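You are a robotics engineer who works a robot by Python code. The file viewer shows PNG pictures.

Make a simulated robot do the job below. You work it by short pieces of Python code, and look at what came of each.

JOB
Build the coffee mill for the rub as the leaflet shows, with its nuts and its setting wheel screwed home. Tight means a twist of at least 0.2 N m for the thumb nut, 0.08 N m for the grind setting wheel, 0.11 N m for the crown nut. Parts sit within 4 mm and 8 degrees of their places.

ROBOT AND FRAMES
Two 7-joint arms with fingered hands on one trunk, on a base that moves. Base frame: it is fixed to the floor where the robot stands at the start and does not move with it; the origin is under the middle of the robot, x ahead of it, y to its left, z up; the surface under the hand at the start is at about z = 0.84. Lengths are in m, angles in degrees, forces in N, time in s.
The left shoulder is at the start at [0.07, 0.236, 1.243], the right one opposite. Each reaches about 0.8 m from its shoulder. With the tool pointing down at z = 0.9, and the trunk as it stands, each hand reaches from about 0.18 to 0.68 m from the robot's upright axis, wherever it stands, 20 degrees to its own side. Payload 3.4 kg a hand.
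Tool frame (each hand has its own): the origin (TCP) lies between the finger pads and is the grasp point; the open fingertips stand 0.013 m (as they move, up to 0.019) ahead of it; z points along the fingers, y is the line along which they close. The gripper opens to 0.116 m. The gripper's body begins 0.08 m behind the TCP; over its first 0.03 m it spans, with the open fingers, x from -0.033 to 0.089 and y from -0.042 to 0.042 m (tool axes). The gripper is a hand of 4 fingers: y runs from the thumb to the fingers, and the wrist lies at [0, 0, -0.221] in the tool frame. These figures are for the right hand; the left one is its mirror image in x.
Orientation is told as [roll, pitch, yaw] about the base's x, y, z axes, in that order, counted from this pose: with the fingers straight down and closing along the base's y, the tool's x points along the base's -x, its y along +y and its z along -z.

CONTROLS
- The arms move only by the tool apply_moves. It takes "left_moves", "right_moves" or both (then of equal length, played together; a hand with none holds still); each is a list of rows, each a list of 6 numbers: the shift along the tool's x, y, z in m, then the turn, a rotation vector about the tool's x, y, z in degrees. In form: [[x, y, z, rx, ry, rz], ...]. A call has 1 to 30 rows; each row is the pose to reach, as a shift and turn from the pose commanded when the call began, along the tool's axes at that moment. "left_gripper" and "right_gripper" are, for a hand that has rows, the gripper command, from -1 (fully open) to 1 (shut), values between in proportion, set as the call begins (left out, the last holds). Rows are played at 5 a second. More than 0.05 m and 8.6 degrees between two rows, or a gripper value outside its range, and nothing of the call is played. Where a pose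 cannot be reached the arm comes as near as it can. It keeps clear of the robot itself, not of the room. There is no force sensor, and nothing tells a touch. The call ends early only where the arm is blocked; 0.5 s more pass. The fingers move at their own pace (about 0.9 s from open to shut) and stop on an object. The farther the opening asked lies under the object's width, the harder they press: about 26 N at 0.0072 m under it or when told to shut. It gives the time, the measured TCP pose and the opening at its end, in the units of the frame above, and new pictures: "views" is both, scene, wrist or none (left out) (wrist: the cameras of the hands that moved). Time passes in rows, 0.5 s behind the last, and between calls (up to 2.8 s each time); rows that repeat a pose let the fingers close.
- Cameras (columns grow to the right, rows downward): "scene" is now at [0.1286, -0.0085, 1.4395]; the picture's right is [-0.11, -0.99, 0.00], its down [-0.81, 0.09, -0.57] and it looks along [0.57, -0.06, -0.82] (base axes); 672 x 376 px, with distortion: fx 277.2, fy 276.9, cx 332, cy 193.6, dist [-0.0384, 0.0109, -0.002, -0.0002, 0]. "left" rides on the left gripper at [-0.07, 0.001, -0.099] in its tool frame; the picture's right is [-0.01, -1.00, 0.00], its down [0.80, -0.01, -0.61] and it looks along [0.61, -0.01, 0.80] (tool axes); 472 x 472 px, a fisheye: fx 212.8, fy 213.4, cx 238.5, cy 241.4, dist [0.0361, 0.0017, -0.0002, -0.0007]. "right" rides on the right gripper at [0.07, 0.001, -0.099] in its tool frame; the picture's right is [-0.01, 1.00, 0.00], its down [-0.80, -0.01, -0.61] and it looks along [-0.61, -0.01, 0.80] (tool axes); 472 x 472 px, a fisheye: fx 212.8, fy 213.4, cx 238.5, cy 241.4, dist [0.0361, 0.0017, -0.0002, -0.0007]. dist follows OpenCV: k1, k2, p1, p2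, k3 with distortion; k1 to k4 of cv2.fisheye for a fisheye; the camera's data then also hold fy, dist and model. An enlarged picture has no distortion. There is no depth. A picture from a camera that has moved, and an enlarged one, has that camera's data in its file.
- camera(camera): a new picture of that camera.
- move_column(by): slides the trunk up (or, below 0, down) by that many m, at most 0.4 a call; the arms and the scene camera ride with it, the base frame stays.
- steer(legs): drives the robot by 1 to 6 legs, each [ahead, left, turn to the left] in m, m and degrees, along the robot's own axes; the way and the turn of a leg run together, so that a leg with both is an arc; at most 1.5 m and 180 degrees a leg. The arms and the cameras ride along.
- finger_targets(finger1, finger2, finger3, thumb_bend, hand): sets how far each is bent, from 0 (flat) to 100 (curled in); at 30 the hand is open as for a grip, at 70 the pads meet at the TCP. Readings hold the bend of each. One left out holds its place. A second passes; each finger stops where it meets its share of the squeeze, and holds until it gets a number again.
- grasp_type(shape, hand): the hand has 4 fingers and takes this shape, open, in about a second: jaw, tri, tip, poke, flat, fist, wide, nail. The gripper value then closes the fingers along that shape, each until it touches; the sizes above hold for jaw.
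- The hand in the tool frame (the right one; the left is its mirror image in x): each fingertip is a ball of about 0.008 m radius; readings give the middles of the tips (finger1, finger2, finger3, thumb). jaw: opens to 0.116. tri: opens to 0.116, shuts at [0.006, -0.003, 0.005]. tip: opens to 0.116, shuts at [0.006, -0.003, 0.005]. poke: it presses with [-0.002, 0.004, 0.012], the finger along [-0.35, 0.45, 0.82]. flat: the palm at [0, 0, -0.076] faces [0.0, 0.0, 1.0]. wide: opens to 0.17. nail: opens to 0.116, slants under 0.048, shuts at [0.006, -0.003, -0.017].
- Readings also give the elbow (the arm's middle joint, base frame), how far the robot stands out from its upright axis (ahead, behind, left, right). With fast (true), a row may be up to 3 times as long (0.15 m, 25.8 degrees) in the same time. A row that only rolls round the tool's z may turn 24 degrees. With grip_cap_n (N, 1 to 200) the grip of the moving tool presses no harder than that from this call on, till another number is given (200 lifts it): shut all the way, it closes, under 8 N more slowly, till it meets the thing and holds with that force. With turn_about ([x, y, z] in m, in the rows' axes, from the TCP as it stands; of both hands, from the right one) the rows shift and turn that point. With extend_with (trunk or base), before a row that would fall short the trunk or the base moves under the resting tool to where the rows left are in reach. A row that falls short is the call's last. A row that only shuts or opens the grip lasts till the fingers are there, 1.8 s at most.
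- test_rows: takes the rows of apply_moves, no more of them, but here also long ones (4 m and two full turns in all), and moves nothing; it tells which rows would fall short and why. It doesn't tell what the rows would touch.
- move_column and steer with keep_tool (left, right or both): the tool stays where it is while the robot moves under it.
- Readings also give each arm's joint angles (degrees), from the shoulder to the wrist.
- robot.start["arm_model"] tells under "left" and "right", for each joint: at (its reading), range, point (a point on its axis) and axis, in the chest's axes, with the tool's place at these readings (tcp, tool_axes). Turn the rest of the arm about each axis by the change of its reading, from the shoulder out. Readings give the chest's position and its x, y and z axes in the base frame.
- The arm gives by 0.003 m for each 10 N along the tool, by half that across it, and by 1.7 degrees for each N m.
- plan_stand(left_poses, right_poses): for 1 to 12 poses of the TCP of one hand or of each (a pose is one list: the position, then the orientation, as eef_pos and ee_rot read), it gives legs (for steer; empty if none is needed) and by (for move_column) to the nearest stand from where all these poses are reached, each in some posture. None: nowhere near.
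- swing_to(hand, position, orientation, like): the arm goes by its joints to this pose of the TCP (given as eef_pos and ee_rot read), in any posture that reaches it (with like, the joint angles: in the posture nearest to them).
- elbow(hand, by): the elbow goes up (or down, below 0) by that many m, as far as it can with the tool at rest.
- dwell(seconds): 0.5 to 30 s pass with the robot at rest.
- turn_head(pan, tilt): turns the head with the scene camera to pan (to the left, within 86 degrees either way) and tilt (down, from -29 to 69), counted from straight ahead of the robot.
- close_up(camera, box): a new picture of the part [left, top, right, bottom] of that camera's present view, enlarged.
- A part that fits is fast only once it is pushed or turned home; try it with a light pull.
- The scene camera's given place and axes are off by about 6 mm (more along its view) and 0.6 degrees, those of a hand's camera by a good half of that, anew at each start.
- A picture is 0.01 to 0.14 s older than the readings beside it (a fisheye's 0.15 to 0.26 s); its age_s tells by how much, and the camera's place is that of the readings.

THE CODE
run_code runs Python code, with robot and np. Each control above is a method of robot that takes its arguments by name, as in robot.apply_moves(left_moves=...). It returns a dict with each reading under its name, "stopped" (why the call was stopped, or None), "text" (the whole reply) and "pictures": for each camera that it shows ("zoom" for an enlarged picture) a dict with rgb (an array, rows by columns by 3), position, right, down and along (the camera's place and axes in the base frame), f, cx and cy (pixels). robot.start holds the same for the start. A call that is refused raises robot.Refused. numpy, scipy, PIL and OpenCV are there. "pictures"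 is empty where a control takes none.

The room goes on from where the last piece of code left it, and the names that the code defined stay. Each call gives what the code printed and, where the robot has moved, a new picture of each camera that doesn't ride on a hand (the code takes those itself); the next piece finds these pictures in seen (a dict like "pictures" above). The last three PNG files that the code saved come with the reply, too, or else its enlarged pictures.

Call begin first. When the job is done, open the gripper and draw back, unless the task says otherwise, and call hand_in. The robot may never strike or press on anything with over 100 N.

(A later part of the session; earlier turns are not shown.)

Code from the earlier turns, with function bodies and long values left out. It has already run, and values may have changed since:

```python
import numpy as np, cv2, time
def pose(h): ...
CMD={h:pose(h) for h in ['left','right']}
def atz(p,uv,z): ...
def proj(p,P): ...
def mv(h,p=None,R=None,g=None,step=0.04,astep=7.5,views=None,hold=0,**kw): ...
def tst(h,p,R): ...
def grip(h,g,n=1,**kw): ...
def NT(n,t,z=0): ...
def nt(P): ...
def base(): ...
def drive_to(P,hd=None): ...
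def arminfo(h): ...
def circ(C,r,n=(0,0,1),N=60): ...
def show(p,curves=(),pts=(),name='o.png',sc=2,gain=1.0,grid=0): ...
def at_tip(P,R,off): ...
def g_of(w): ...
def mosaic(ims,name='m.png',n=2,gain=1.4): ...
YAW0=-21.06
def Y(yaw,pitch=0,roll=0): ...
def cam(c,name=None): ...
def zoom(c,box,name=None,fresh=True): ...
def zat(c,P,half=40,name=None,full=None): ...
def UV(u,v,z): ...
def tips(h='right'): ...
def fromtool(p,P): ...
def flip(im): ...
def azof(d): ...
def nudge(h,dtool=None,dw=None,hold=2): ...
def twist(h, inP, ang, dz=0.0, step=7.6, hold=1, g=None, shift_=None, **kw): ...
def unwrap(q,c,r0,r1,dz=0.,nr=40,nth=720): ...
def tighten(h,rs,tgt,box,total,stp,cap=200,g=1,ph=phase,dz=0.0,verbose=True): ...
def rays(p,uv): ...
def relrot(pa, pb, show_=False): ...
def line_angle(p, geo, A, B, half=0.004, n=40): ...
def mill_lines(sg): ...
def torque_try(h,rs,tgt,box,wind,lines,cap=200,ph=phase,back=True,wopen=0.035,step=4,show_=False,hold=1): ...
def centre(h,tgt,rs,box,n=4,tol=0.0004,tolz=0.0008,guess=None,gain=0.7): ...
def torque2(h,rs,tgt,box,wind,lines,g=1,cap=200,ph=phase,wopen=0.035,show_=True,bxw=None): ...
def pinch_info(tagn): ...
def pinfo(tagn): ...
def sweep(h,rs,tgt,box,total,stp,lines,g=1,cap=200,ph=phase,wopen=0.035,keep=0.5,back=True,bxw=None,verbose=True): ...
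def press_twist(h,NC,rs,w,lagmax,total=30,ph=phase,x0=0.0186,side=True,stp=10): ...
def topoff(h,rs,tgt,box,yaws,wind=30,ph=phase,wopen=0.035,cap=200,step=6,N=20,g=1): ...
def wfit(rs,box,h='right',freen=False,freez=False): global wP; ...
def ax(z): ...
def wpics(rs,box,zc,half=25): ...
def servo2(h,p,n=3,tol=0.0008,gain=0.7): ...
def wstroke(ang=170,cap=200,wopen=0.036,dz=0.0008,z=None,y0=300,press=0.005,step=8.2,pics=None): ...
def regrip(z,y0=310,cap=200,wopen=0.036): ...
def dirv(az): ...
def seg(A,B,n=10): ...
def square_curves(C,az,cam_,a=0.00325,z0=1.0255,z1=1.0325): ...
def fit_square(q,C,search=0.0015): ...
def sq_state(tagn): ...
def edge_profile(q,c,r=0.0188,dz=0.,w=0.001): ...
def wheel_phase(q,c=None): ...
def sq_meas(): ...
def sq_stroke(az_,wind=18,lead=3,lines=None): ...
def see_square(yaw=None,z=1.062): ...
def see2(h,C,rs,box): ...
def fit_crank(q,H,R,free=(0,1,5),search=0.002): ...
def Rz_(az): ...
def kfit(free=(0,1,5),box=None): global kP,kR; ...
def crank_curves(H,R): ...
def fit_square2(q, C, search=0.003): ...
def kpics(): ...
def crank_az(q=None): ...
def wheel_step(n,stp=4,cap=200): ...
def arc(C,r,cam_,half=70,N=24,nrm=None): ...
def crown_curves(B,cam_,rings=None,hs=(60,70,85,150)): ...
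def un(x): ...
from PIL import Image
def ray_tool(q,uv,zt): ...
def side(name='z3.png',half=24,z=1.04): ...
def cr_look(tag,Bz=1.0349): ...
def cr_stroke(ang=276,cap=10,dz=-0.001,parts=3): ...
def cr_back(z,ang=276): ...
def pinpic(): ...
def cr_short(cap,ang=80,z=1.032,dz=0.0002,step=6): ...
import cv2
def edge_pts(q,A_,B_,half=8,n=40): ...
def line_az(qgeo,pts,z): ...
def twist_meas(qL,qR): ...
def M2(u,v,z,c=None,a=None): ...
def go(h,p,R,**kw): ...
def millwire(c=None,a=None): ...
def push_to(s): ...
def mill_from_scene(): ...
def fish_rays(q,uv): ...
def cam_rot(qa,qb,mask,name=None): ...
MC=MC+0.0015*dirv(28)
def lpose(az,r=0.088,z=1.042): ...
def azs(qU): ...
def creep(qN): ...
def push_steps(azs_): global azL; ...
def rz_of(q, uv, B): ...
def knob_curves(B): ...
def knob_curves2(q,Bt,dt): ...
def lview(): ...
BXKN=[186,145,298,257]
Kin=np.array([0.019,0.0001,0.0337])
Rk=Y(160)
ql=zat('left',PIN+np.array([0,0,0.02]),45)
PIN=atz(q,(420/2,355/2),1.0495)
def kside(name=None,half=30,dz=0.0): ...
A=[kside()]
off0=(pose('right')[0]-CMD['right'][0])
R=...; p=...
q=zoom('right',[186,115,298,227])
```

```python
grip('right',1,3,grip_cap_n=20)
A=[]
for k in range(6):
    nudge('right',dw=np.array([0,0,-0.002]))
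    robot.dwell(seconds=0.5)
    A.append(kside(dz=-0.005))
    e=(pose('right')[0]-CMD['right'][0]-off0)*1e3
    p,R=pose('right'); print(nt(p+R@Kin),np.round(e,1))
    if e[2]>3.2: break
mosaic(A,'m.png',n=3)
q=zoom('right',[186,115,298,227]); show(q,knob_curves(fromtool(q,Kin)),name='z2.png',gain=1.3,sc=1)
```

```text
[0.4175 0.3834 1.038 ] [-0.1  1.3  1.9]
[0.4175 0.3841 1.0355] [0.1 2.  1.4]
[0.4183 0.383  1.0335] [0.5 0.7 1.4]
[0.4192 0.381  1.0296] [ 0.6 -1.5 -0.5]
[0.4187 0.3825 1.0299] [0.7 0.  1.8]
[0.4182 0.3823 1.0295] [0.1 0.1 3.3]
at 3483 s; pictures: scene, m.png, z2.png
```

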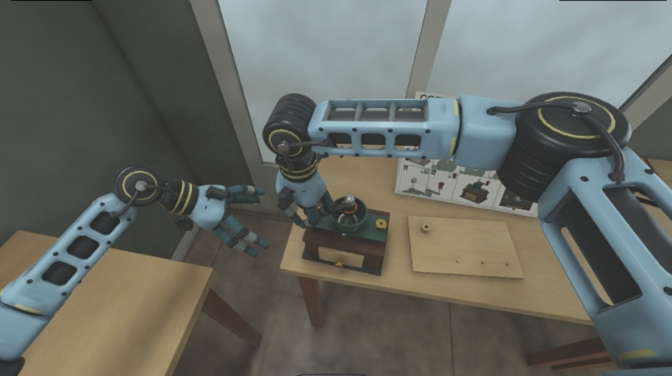

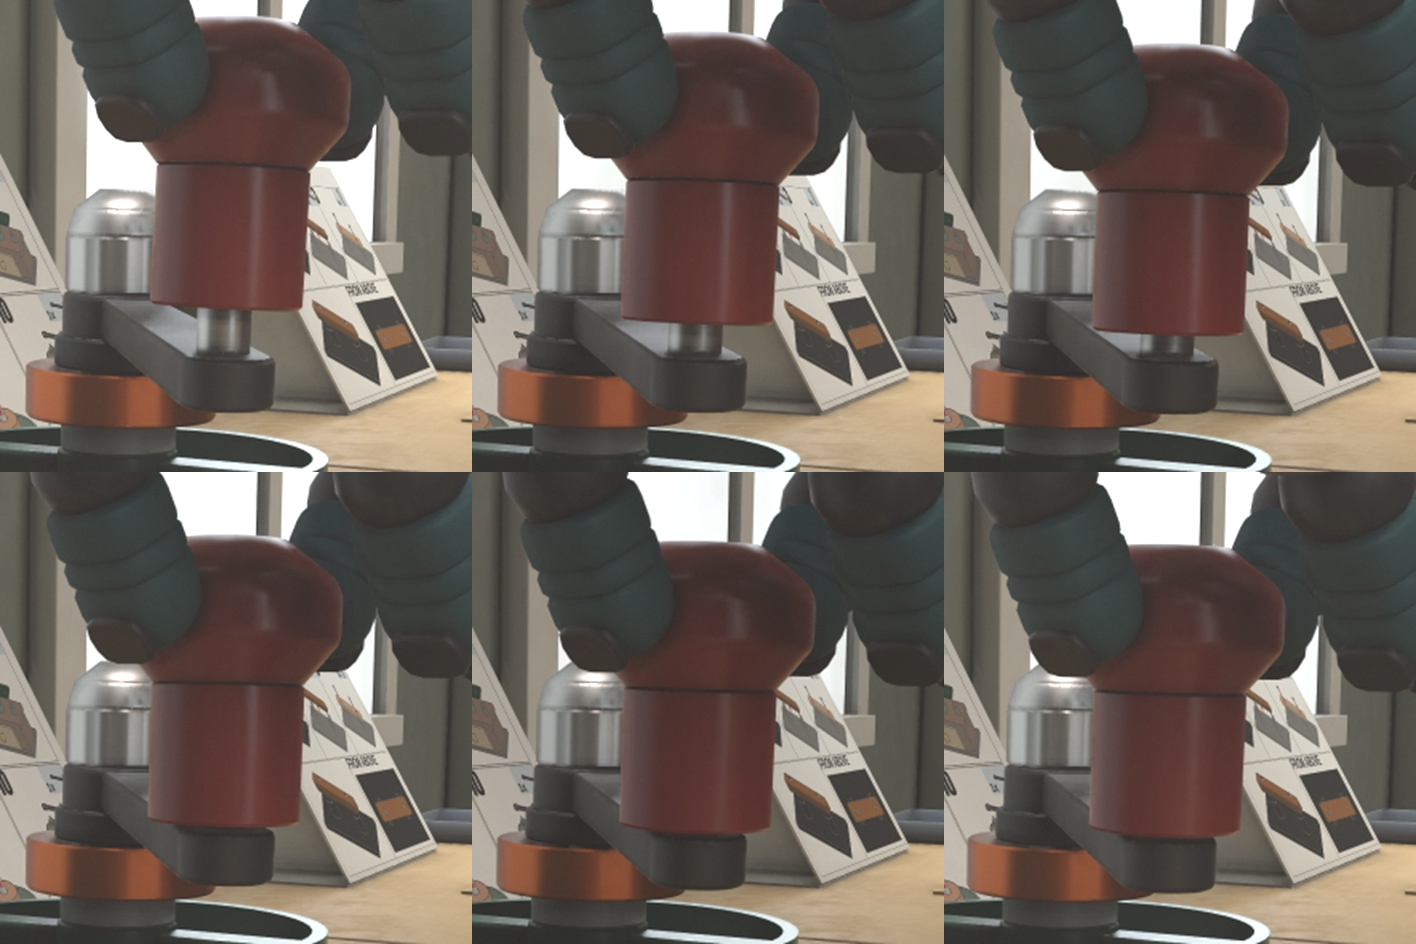

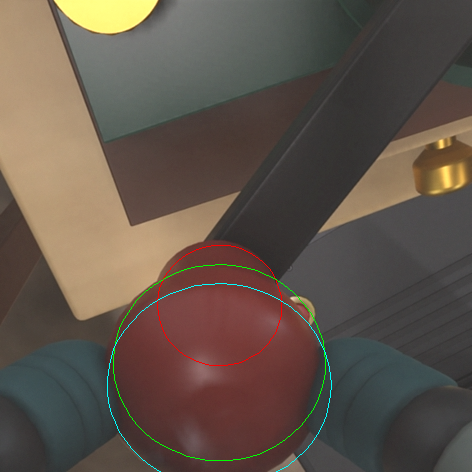

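```python
A=[]
for k,dz in enumerate((0.003,0.002,0.002,0.002)):
    nudge('right',dw=np.array([0,0,dz]))
    robot.dwell(seconds=0.5)
    A.append(kside(dz=-0.005))
    e=(pose('right')[0]-CMD['right'][0]-off0)*1e3
    p,R=pose('right'); print(nt(p+R@Kin),np.round(e,1))
mosaic(A,'m.png',n=2)
```

```text
[0.4191 0.3823 1.0309] [ 1.1 -0.3  1.8]
[0.4198 0.3825 1.032 ] [ 1.8 -0.3  0.9]
[0.4191 0.384  1.0335] [1.7 1.2 0.4]
[0.4195 0.3832 1.035 ] [ 1.8  0.4 -0.1]
at 3491 s; pictures: scene, m.png
```

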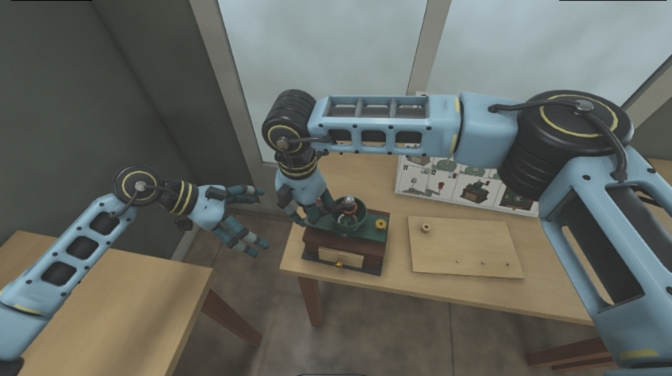

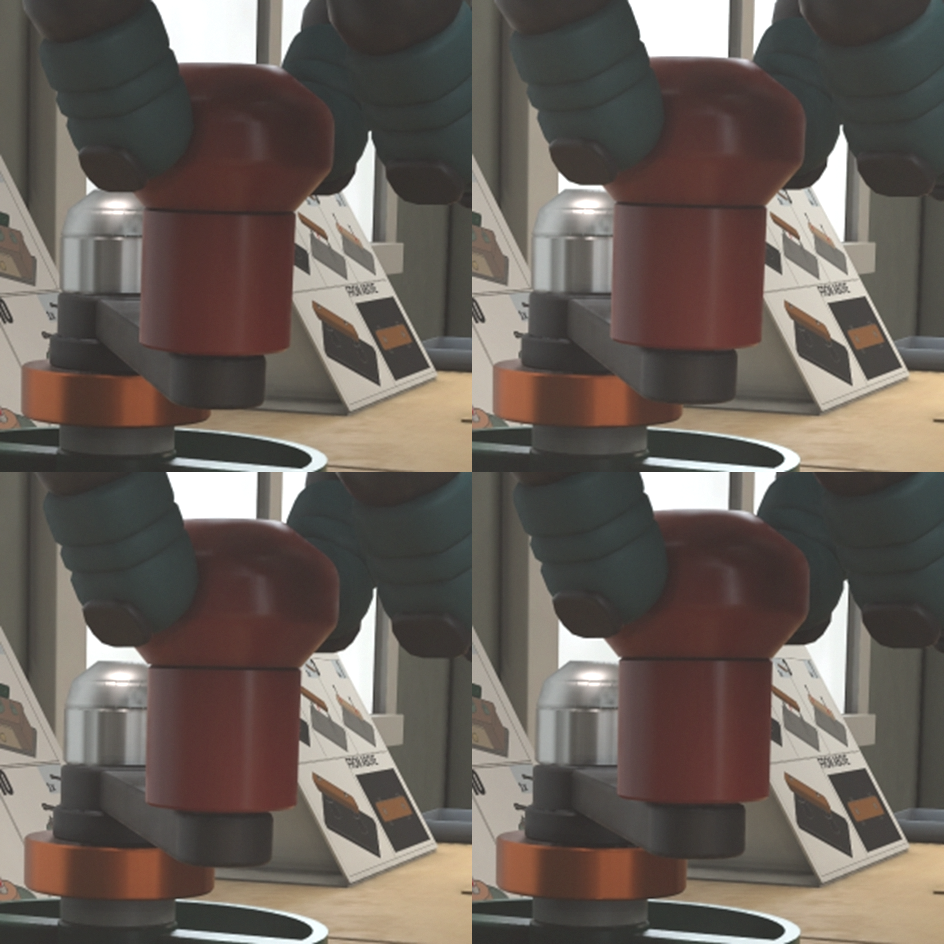

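```python
nudge('right',dw=np.array([0,0,-0.0025]))
p,R=pose('right'); Pk=p+R@Kin
az0=azof(Pk-MC); print(az0,np.linalg.norm((Pk-MC)[:2]))
inP=R.T@(np.array([MC[0],MC[1],Pk[2]])-p); print(inP)
A=[]
for ang in (45,45,45):
    twist('right',inP,ang,step=3.2)
    robot.dwell(seconds=0.5)
    p,R=pose('right'); Pk=p+R@Kin
    print(round(azof(Pk-MC)%360,1),np.round(np.linalg.norm((Pk-MC)[:2]),4),round(Pk[2],4),np.round((p-CMD['right'][0])*1e3,1))
    q=zoom('right',[186,115,298,227]); A.append(q['rgb'])
    im=q['rgb'].astype(int); red=(im[...,0]>1.45*im[...,1])&(im[...,0]>45); ys,xs=np.nonzero(red[230:]); print(len(ys),xs.mean(),ys.mean()+230)
    if np.abs((p-CMD['right'][0])[:2]).max()>0.006: break
mosaic(A,'m.png',n=3)
arminfo('right')
qr=cam('right'); show(qr,name='r.png',gain=1.2)
```

```text
124.97067697000156 0.08743865720067322
[0.0906 0.0502 0.0337]
170.0 0.0864 1.0322 [ 0.9 -0.1 -1.6]
36289 211.55300504285046 362.4541872192675
215.3 0.087 1.0331 [ 0.9 -0.  -0.6]
33724 211.60701577511566 358.1044953149093
260.2 0.0881 1.0331 [ 0.1 -0.4 -0.7]
36393 211.65584040886984 362.60767180501745
tcp [0.4609 0.2055 1.0668] wrist [0.458  0.206  1.2887] elbow [ 0.3403 -0.0714  1.3345] clr 0.387 [92.1, 40.8, -99.9, 103.0, -90.3, 81.4, -132.9]
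at 3505 s; pictures: scene, m.png, r.png
```

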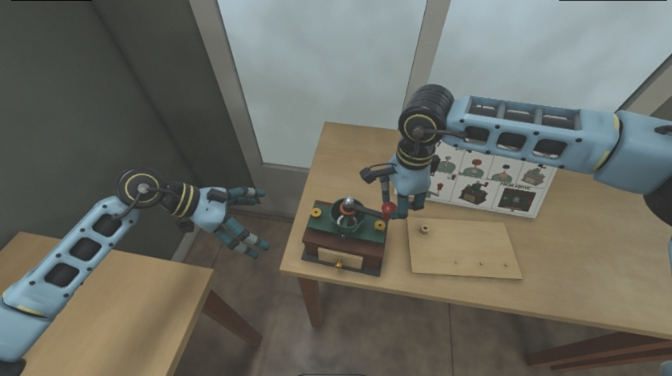

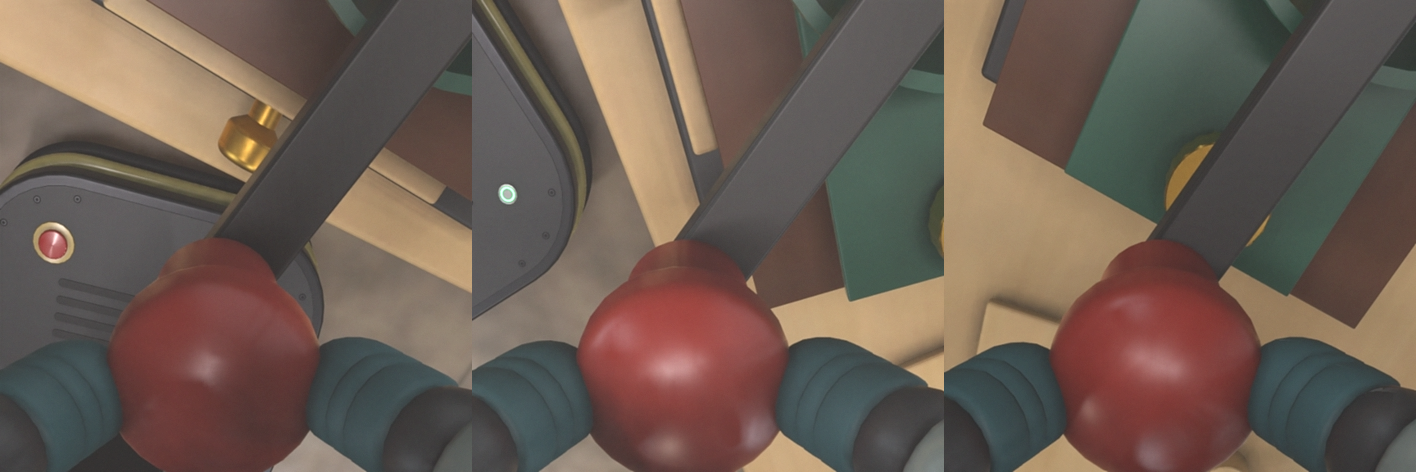

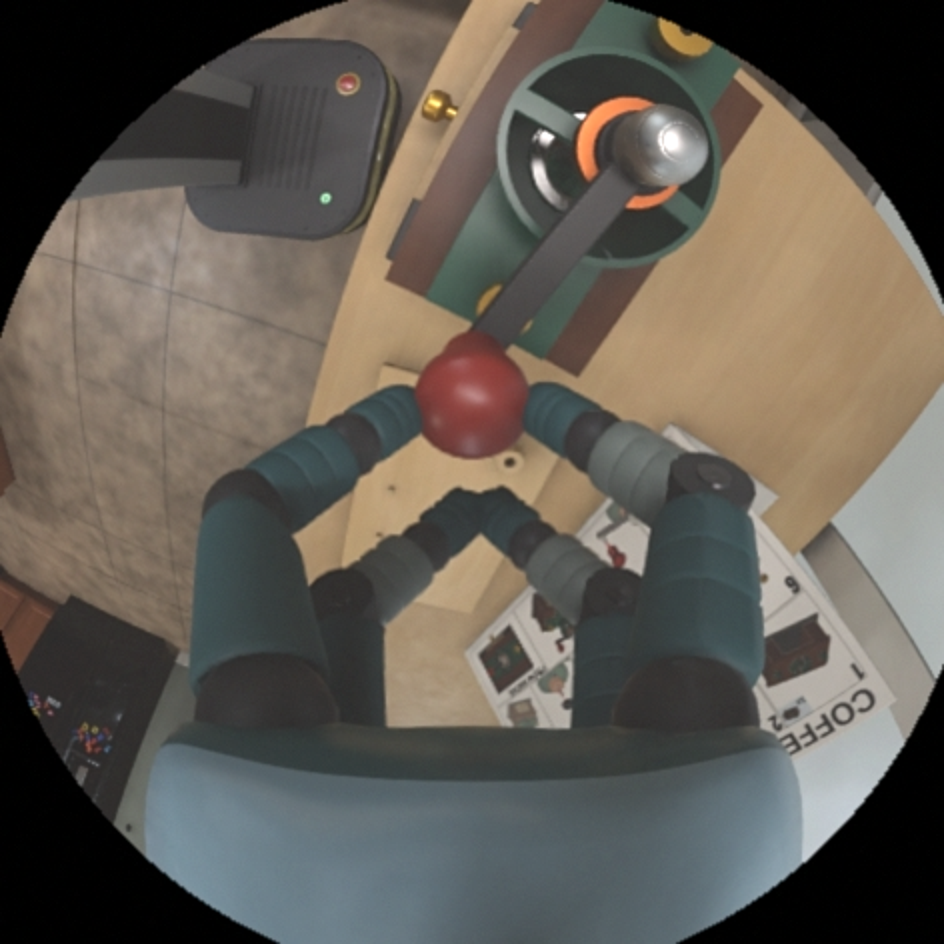

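```python
def rel_crank(name='z1.png'):
    q=zoom('right',[190,40,350,200])
    def lineW(A_,B_,z,half=9):
        a=proj(q,A_)[0] if np.ndim(proj(q,A_))==2 else proj(q,A_); b=proj(q,B_)[0] if np.ndim(proj(q,B_))==2 else proj(q,B_)
        pts=edge_pts(q,a,b,half,30); return (line_az(q,pts,z)[0]-YAW0)%180, pts
    p,R=pose('right'); azk=azof(p+R@Kin-MC)
    h1,p1=lineW(UV(-0.055,-0.099,0.929),UV(-0.036,-0.099,0.929),0.929)
    h2,p2=lineW(UV(0.0625,-0.092,0.929),UV(0.0625,-0.05,0.929),0.929)
    h3,p3=lineW(UV(-0.0625,-0.092,0.929),UV(-0.0625,-0.02,0.929),0.929)
    c1,p4=lineW(ax(1.031)+0.022*dirv(azk)+0.0066*dirv(azk+90),ax(1.031)+0.04*dirv(azk)+0.0066*dirv(azk+90),1.031,12)
    im=cv2.resize(q['rgb'],(944,944),interpolation=cv2.INTER_CUBIC)
    for P in (p1,p2,p3,p4):
        for u in P: cv2.circle(im,(int(u[0]*2),int(u[1]*2)),1,(255,0,0),-1)
    Image.fromarray(im).save(name)
    print('end',round(h1,2),'rear',round(h2,2),'front',round(h3,2),'crank edge',round(c1,2),'knob az',round(azk%360,2))
    return q
q=rel_crank()
```

```text
end 176.64 rear 86.55 front 81.37 crank edge 78.75 knob az 260.19
at 3505 s; pictures: z1.png
```

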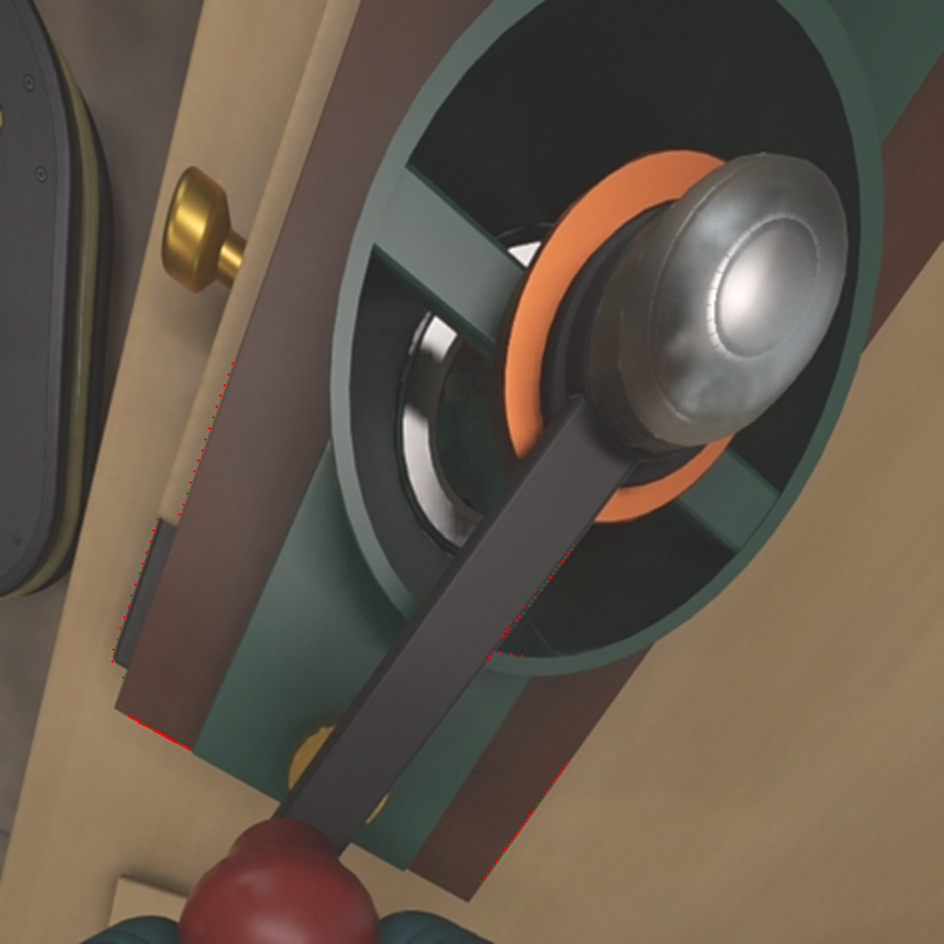

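```python
twist('right',inP,9.5,step=2.5); twist('right',inP,-2.5,step=2.5)
nudge('right',dw=np.array([0,0,-0.003]))
robot.dwell(seconds=0.5)
nudge('right',dw=np.array([0,0,0.001]))
grip('right',g_of(0.05),3)
robot.dwell(seconds=0.6)
q=zoom('right',BXKN); show(q,name='z2.png',gain=1.3,sc=1)
p,R=CMD['right']
mv('right',p+np.array([0,0,0.05]),R,step=0.01)
Rv=Y(270)
go('right',at_tip(ax(1.125)+0.05*dirv(270),Rv,np.array([0.05,0,0])),Rv,step=0.025,g=-1)
robot.dwell(seconds=0.7)
qt=zoom('right',[130,20,350,240]); show(qt,name='z1.png',gain=1.3)
qr=cam('right'); show(qr,name='r.png',gain=1.2)
```

```text
every row is in reach
right fingertips at the last pose, as now bent (base frame): [[0.551, 0.034, 1.119], [0.537, -0.001, 1.119], [0.476, 0.023, 1.119], [0.489, 0.058, 1.119]]
at 3518 s; pictures: scene, z2.png, z1.png, r.png
```

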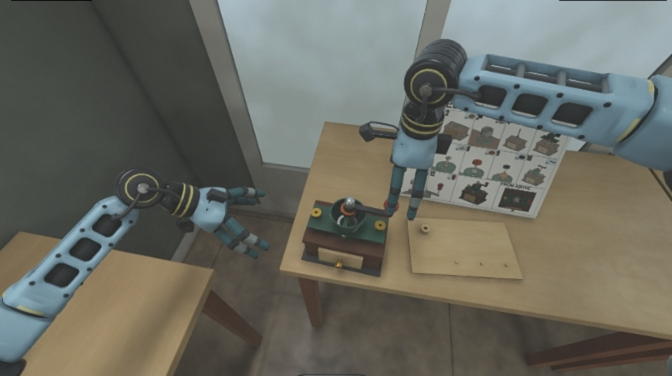

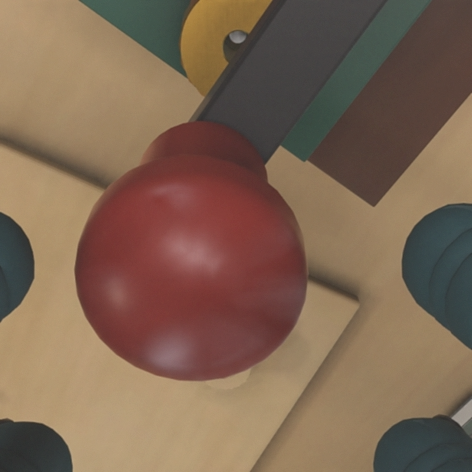

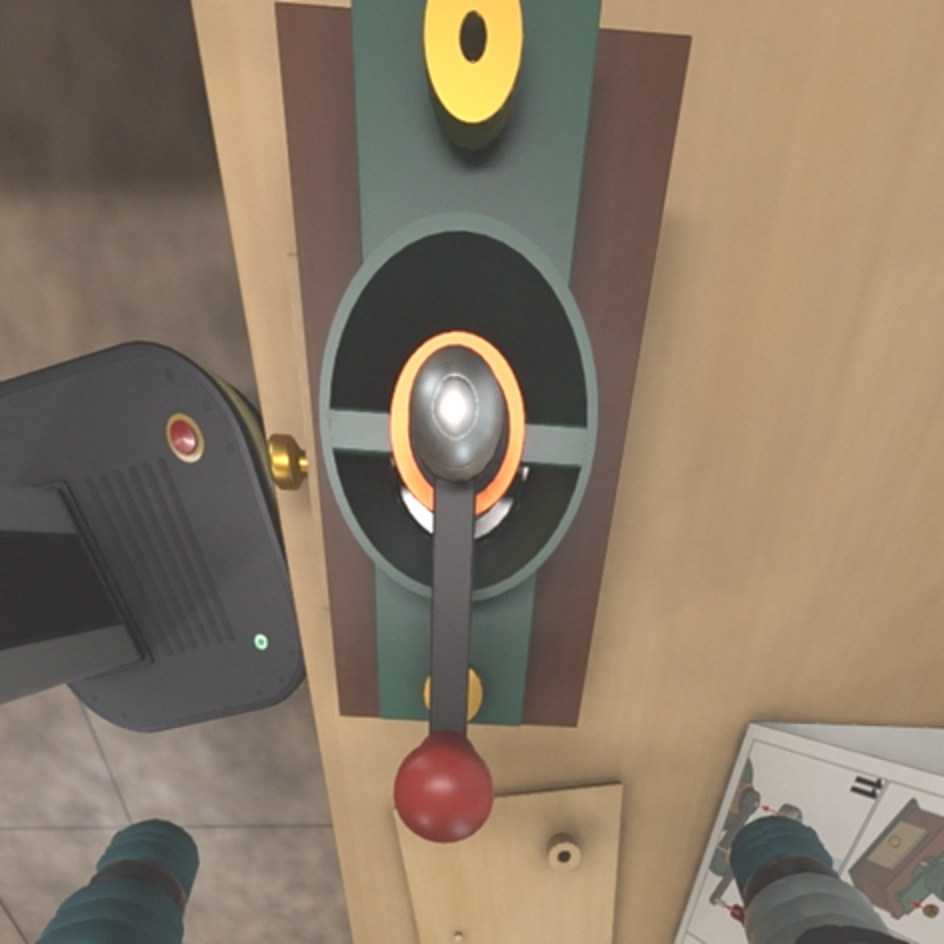

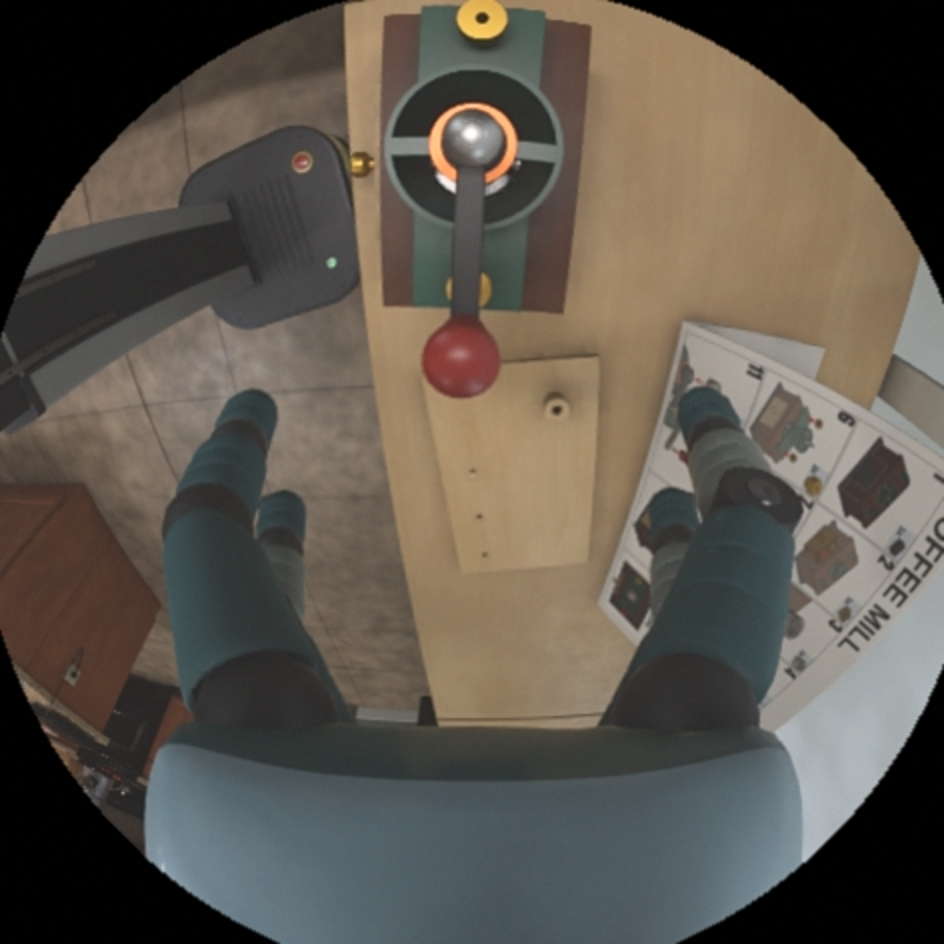

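```python
kn=atz(qt,(443.5/2,787/2),1.061); nu=atz(qt,(452/2,405/2),1.052)
c1=atz(qt,(577/2,726/2),0.929); c2=atz(qt,(691/2,37/2),0.929); c3=atz(qt,(340/2,715/2),0.929); c4=atz(qt,(276/2,3/2),0.929)
cc=(c1+c2+c3+c4)/4
print('crank az',azof(kn-cc)%360,azof(kn-nu)%360,'mill',azof(c2-c1),azof(c4-c3),'centre',nt(cc),'nut',nt(nu),'knob',nt(kn))
go('right',NT(0.44,0.05,1.10),Y(200),step=0.03)
b0=base()[0]
drive_to(b0-0.22*np.array([np.cos(np.radians(-10.8)),np.sin(np.radians(-10.8)),0]),-10.8)
arminfo('left'); arminfo('right')
r=tst('left',NT(0.30,0.29,1.02),Y(165,45))
```

```text
crank az 263.7824766540309 266.8450681861797 mill 86.77725111846064 86.62473702343644 centre [0.4723 0.3099 0.929 ] nut [0.4675 0.3088 1.052 ] knob [0.4628 0.223  1.061 ]
every row is in reach
right fingertips at the last pose, as now bent (base frame): [[0.448, -0.177, 1.095], [0.41, -0.176, 1.094], [0.412, -0.044, 1.094], [0.45, -0.045, 1.094]]
base [-0.1486, 0.292, -10.8] [-0.2436  0.2191  0.    ] None {}
tcp [0.167  0.4548 1.0327] wrist [0.1056 0.5994 1.1924] elbow [-0.1874  0.6745  1.1547] clr 0.761 [11.9, 48.7, -19.7, 111.0, -95.0, 71.2, 38.1]
tcp [0.2182 0.0104 1.0986] wrist [0.2157 0.0114 1.3238] elbow [ 0.0242 -0.225   1.3426] clr 0.613 [97.6, 72.1, -100.2, 118.3, -89.4, 86.4, -53.8]
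every row is in reach
left fingertips at the last pose, as now bent (base frame): [[0.338, 0.115, 1.001], [0.36, 0.099, 1.028], [0.437, 0.205, 1.028], [0.416, 0.221, 1.002]]
at 3523 s; pictures: scene
```

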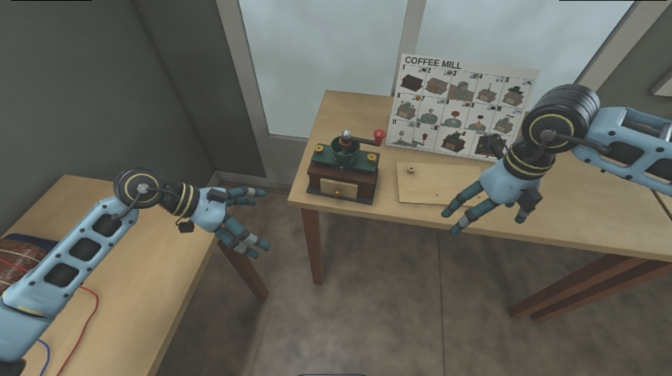

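```python
mv('left',NT(0.30,0.29,1.02),Y(168,45),step=0.03)
robot.dwell(seconds=0.7)
ql=zat('left',ax(1.03)+0.04*dirv(267),62)
show(ql,[np.array([ax(z)+s*dirv(266.8) for s in np.linspace(-0.03,0.11,10)]) for z in (1.0315,)],name='t.png',gain=1.4)
Image.fromarray(flip(np.array(Image.open('t.png')))).save('z1.png')
ql2=zat('left',ax(0.94),115); Image.fromarray(np.clip(flip(ql2['rgb'])*1.3,0,255).astype(np.uint8)).resize((944,944),Image.BICUBIC).save('z2.png')
qs=zoom('scene',[425,120,525,170]); Image.fromarray(np.clip(qs['rgb']*1.4,0,255).astype(np.uint8)).resize((1344,756),Image.BICUBIC).save('z3.png')
print(nt(ql['position']))
```

```text
[0.1829 0.3123 1.0383]
at 3526 s; pictures: scene, z1.png, z2.png, z3.png
```

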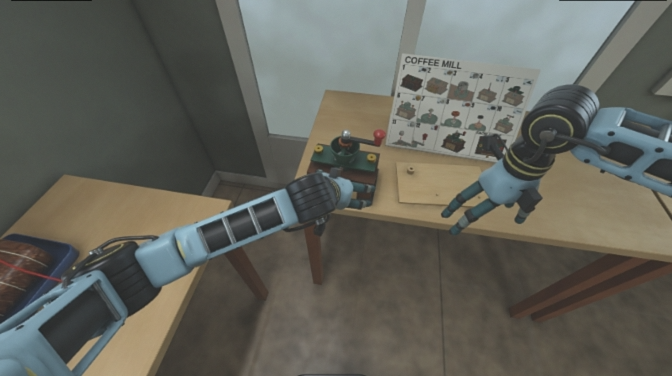

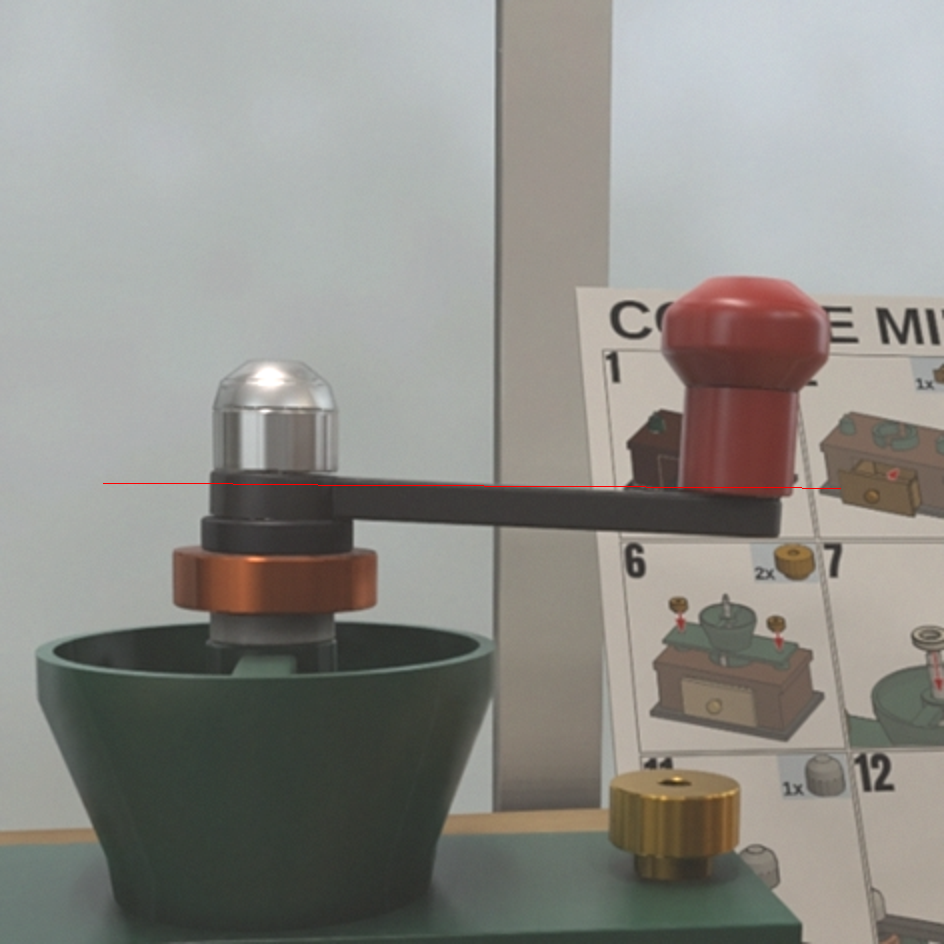

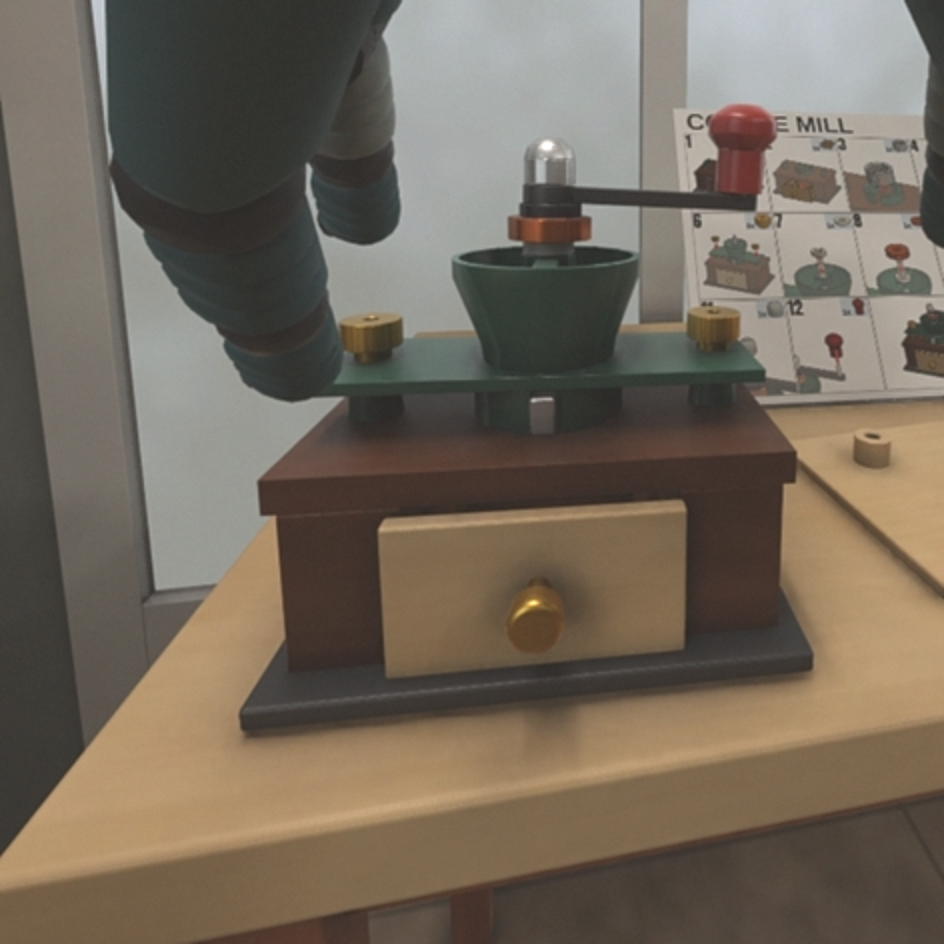

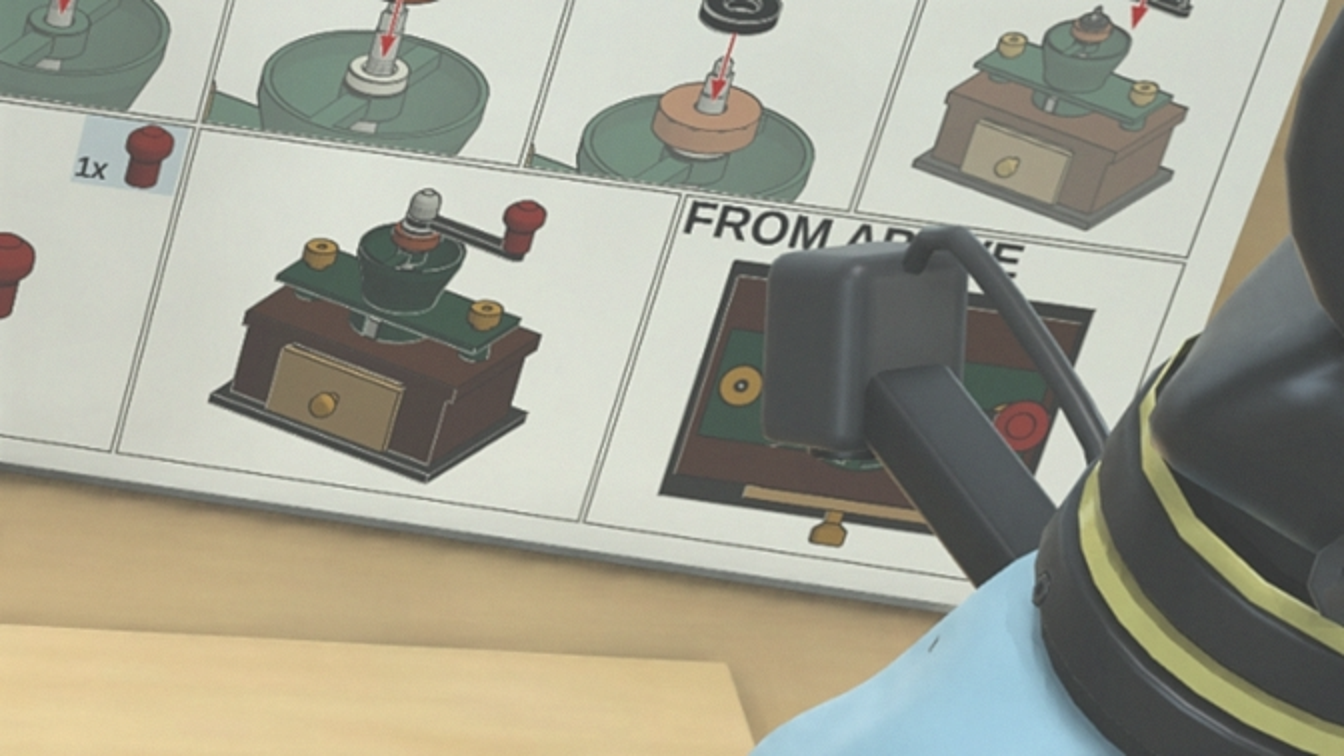

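```python
go('left',NT(0.17,0.45,1.04),Y(115,42),step=0.03,g=-1)
go('right',NT(0.19,-0.08,1.05),Y(180,10),step=0.03,g=-1)
robot.dwell(seconds=2.0)
qs=zoom('scene',[280,50,560,210]); Image.fromarray(np.clip(qs['rgb']*1.3,0,255).astype(np.uint8)).resize((1344,756),Image.BICUBIC).save('z1.png')
qs=zoom('scene',[295,115,405,205]); Image.fromarray(np.clip(qs['rgb']*1.3,0,255).astype(np.uint8)).resize((1344,756),Image.BICUBIC).save('z2.png')
tips('left'); tips('right')
```

```text
every row is in reach
left fingertips at the last pose, as now bent (base frame): [[0.255, 0.365, 1.022], [0.257, 0.336, 1.048], [0.388, 0.345, 1.047], [0.386, 0.373, 1.023]]
every row is in reach
right fingertips at the last pose, as now bent (base frame): [[0.145, -0.212, 1.049], [0.11, -0.198, 1.042], [0.158, -0.075, 1.042], [0.192, -0.089, 1.049]]
left w 0.1156 [30.0, 30.0, 30.0, 27.0] [[-0.0182, 0.0664, 0.0049], [0.0189, 0.0658, 0.0057], [0.0186, -0.0661, 0.0056], [-0.0179, -0.066, 0.0054]]
right w 0.1153 [30.0, 30.0, 30.0, 30.0] [[0.0188, 0.066, 0.003], [-0.0185, 0.0665, 0.0051], [-0.0188, -0.0657, 0.0044], [0.0184, -0.0663, 0.0046]]
at 3532 s; pictures: scene, z1.png, z2.png
```

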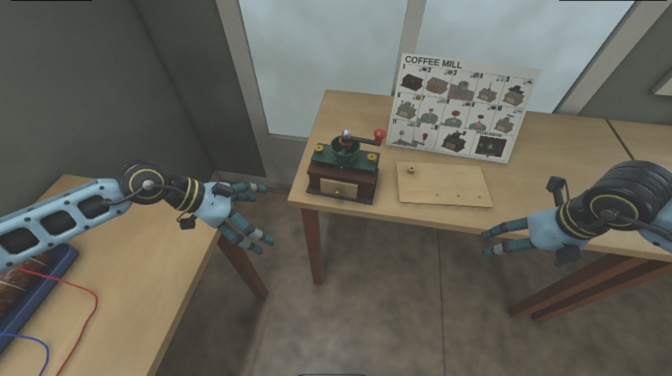

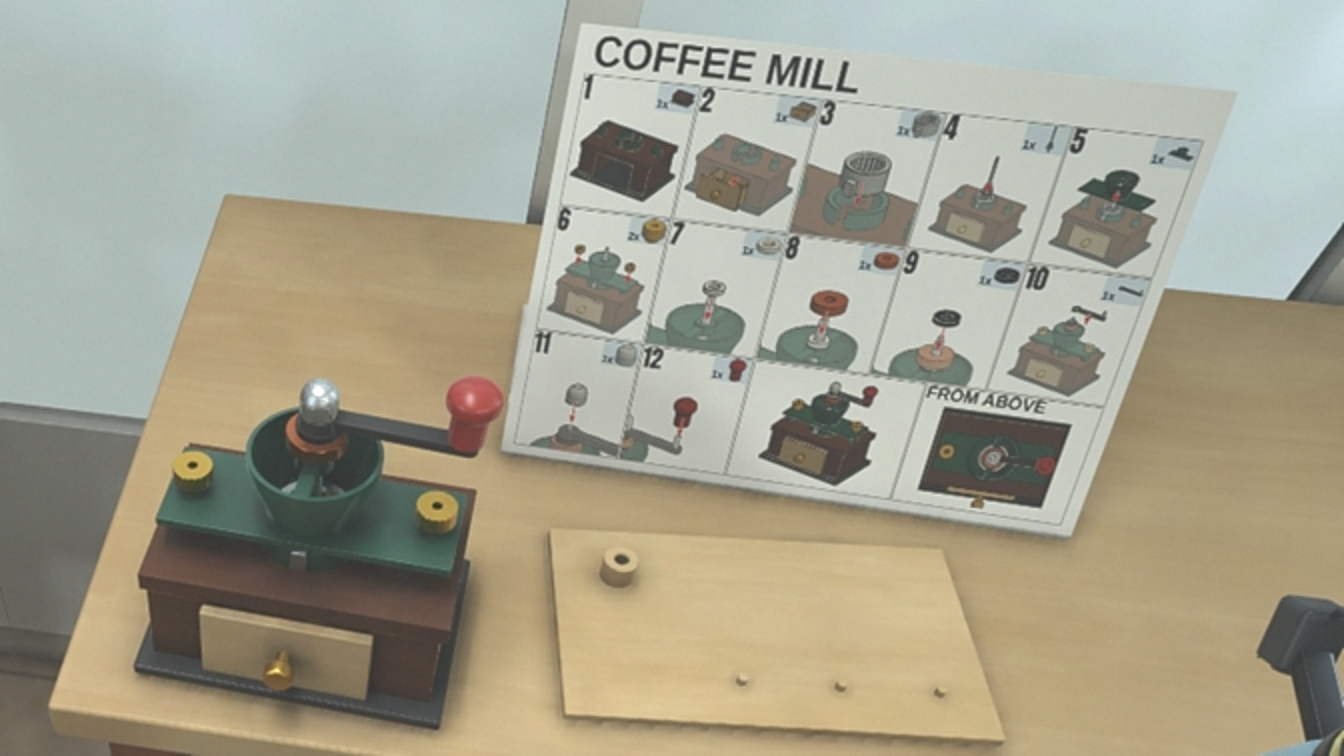

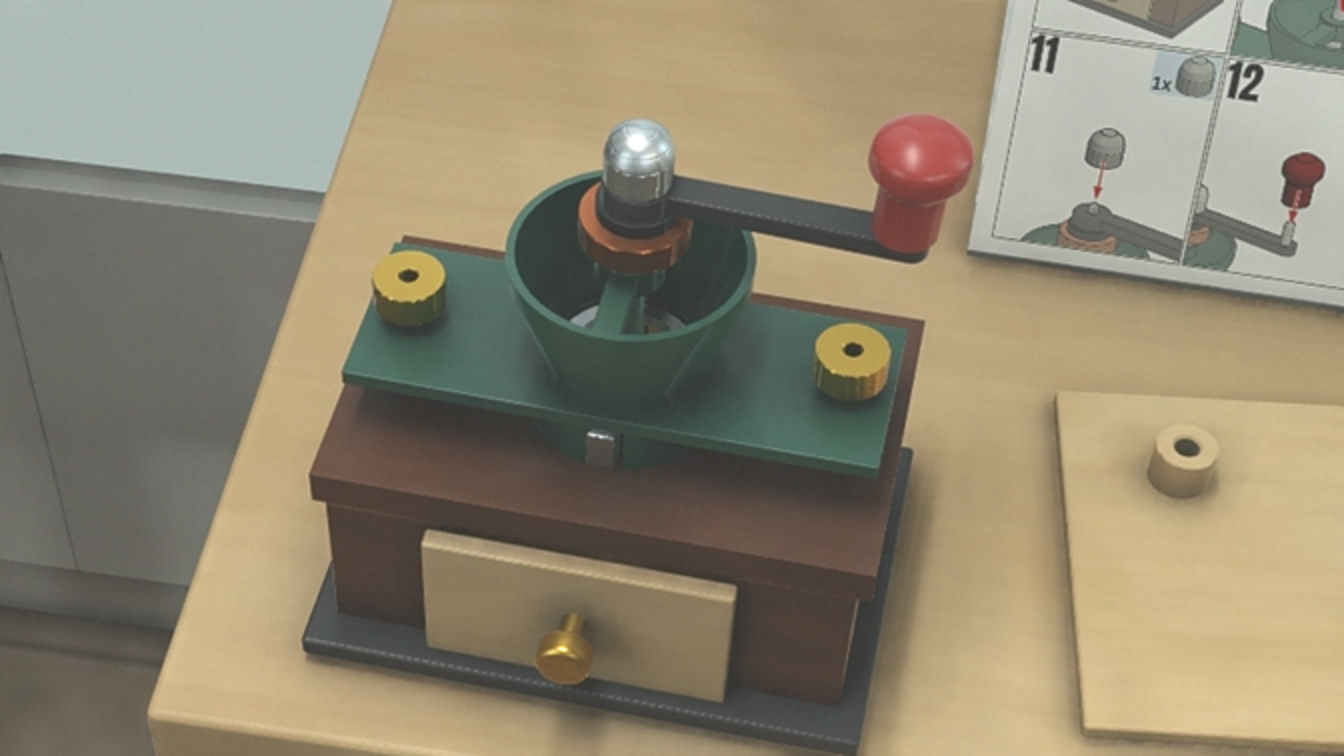

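Request:
hand_in()

```text
Handed in.
```

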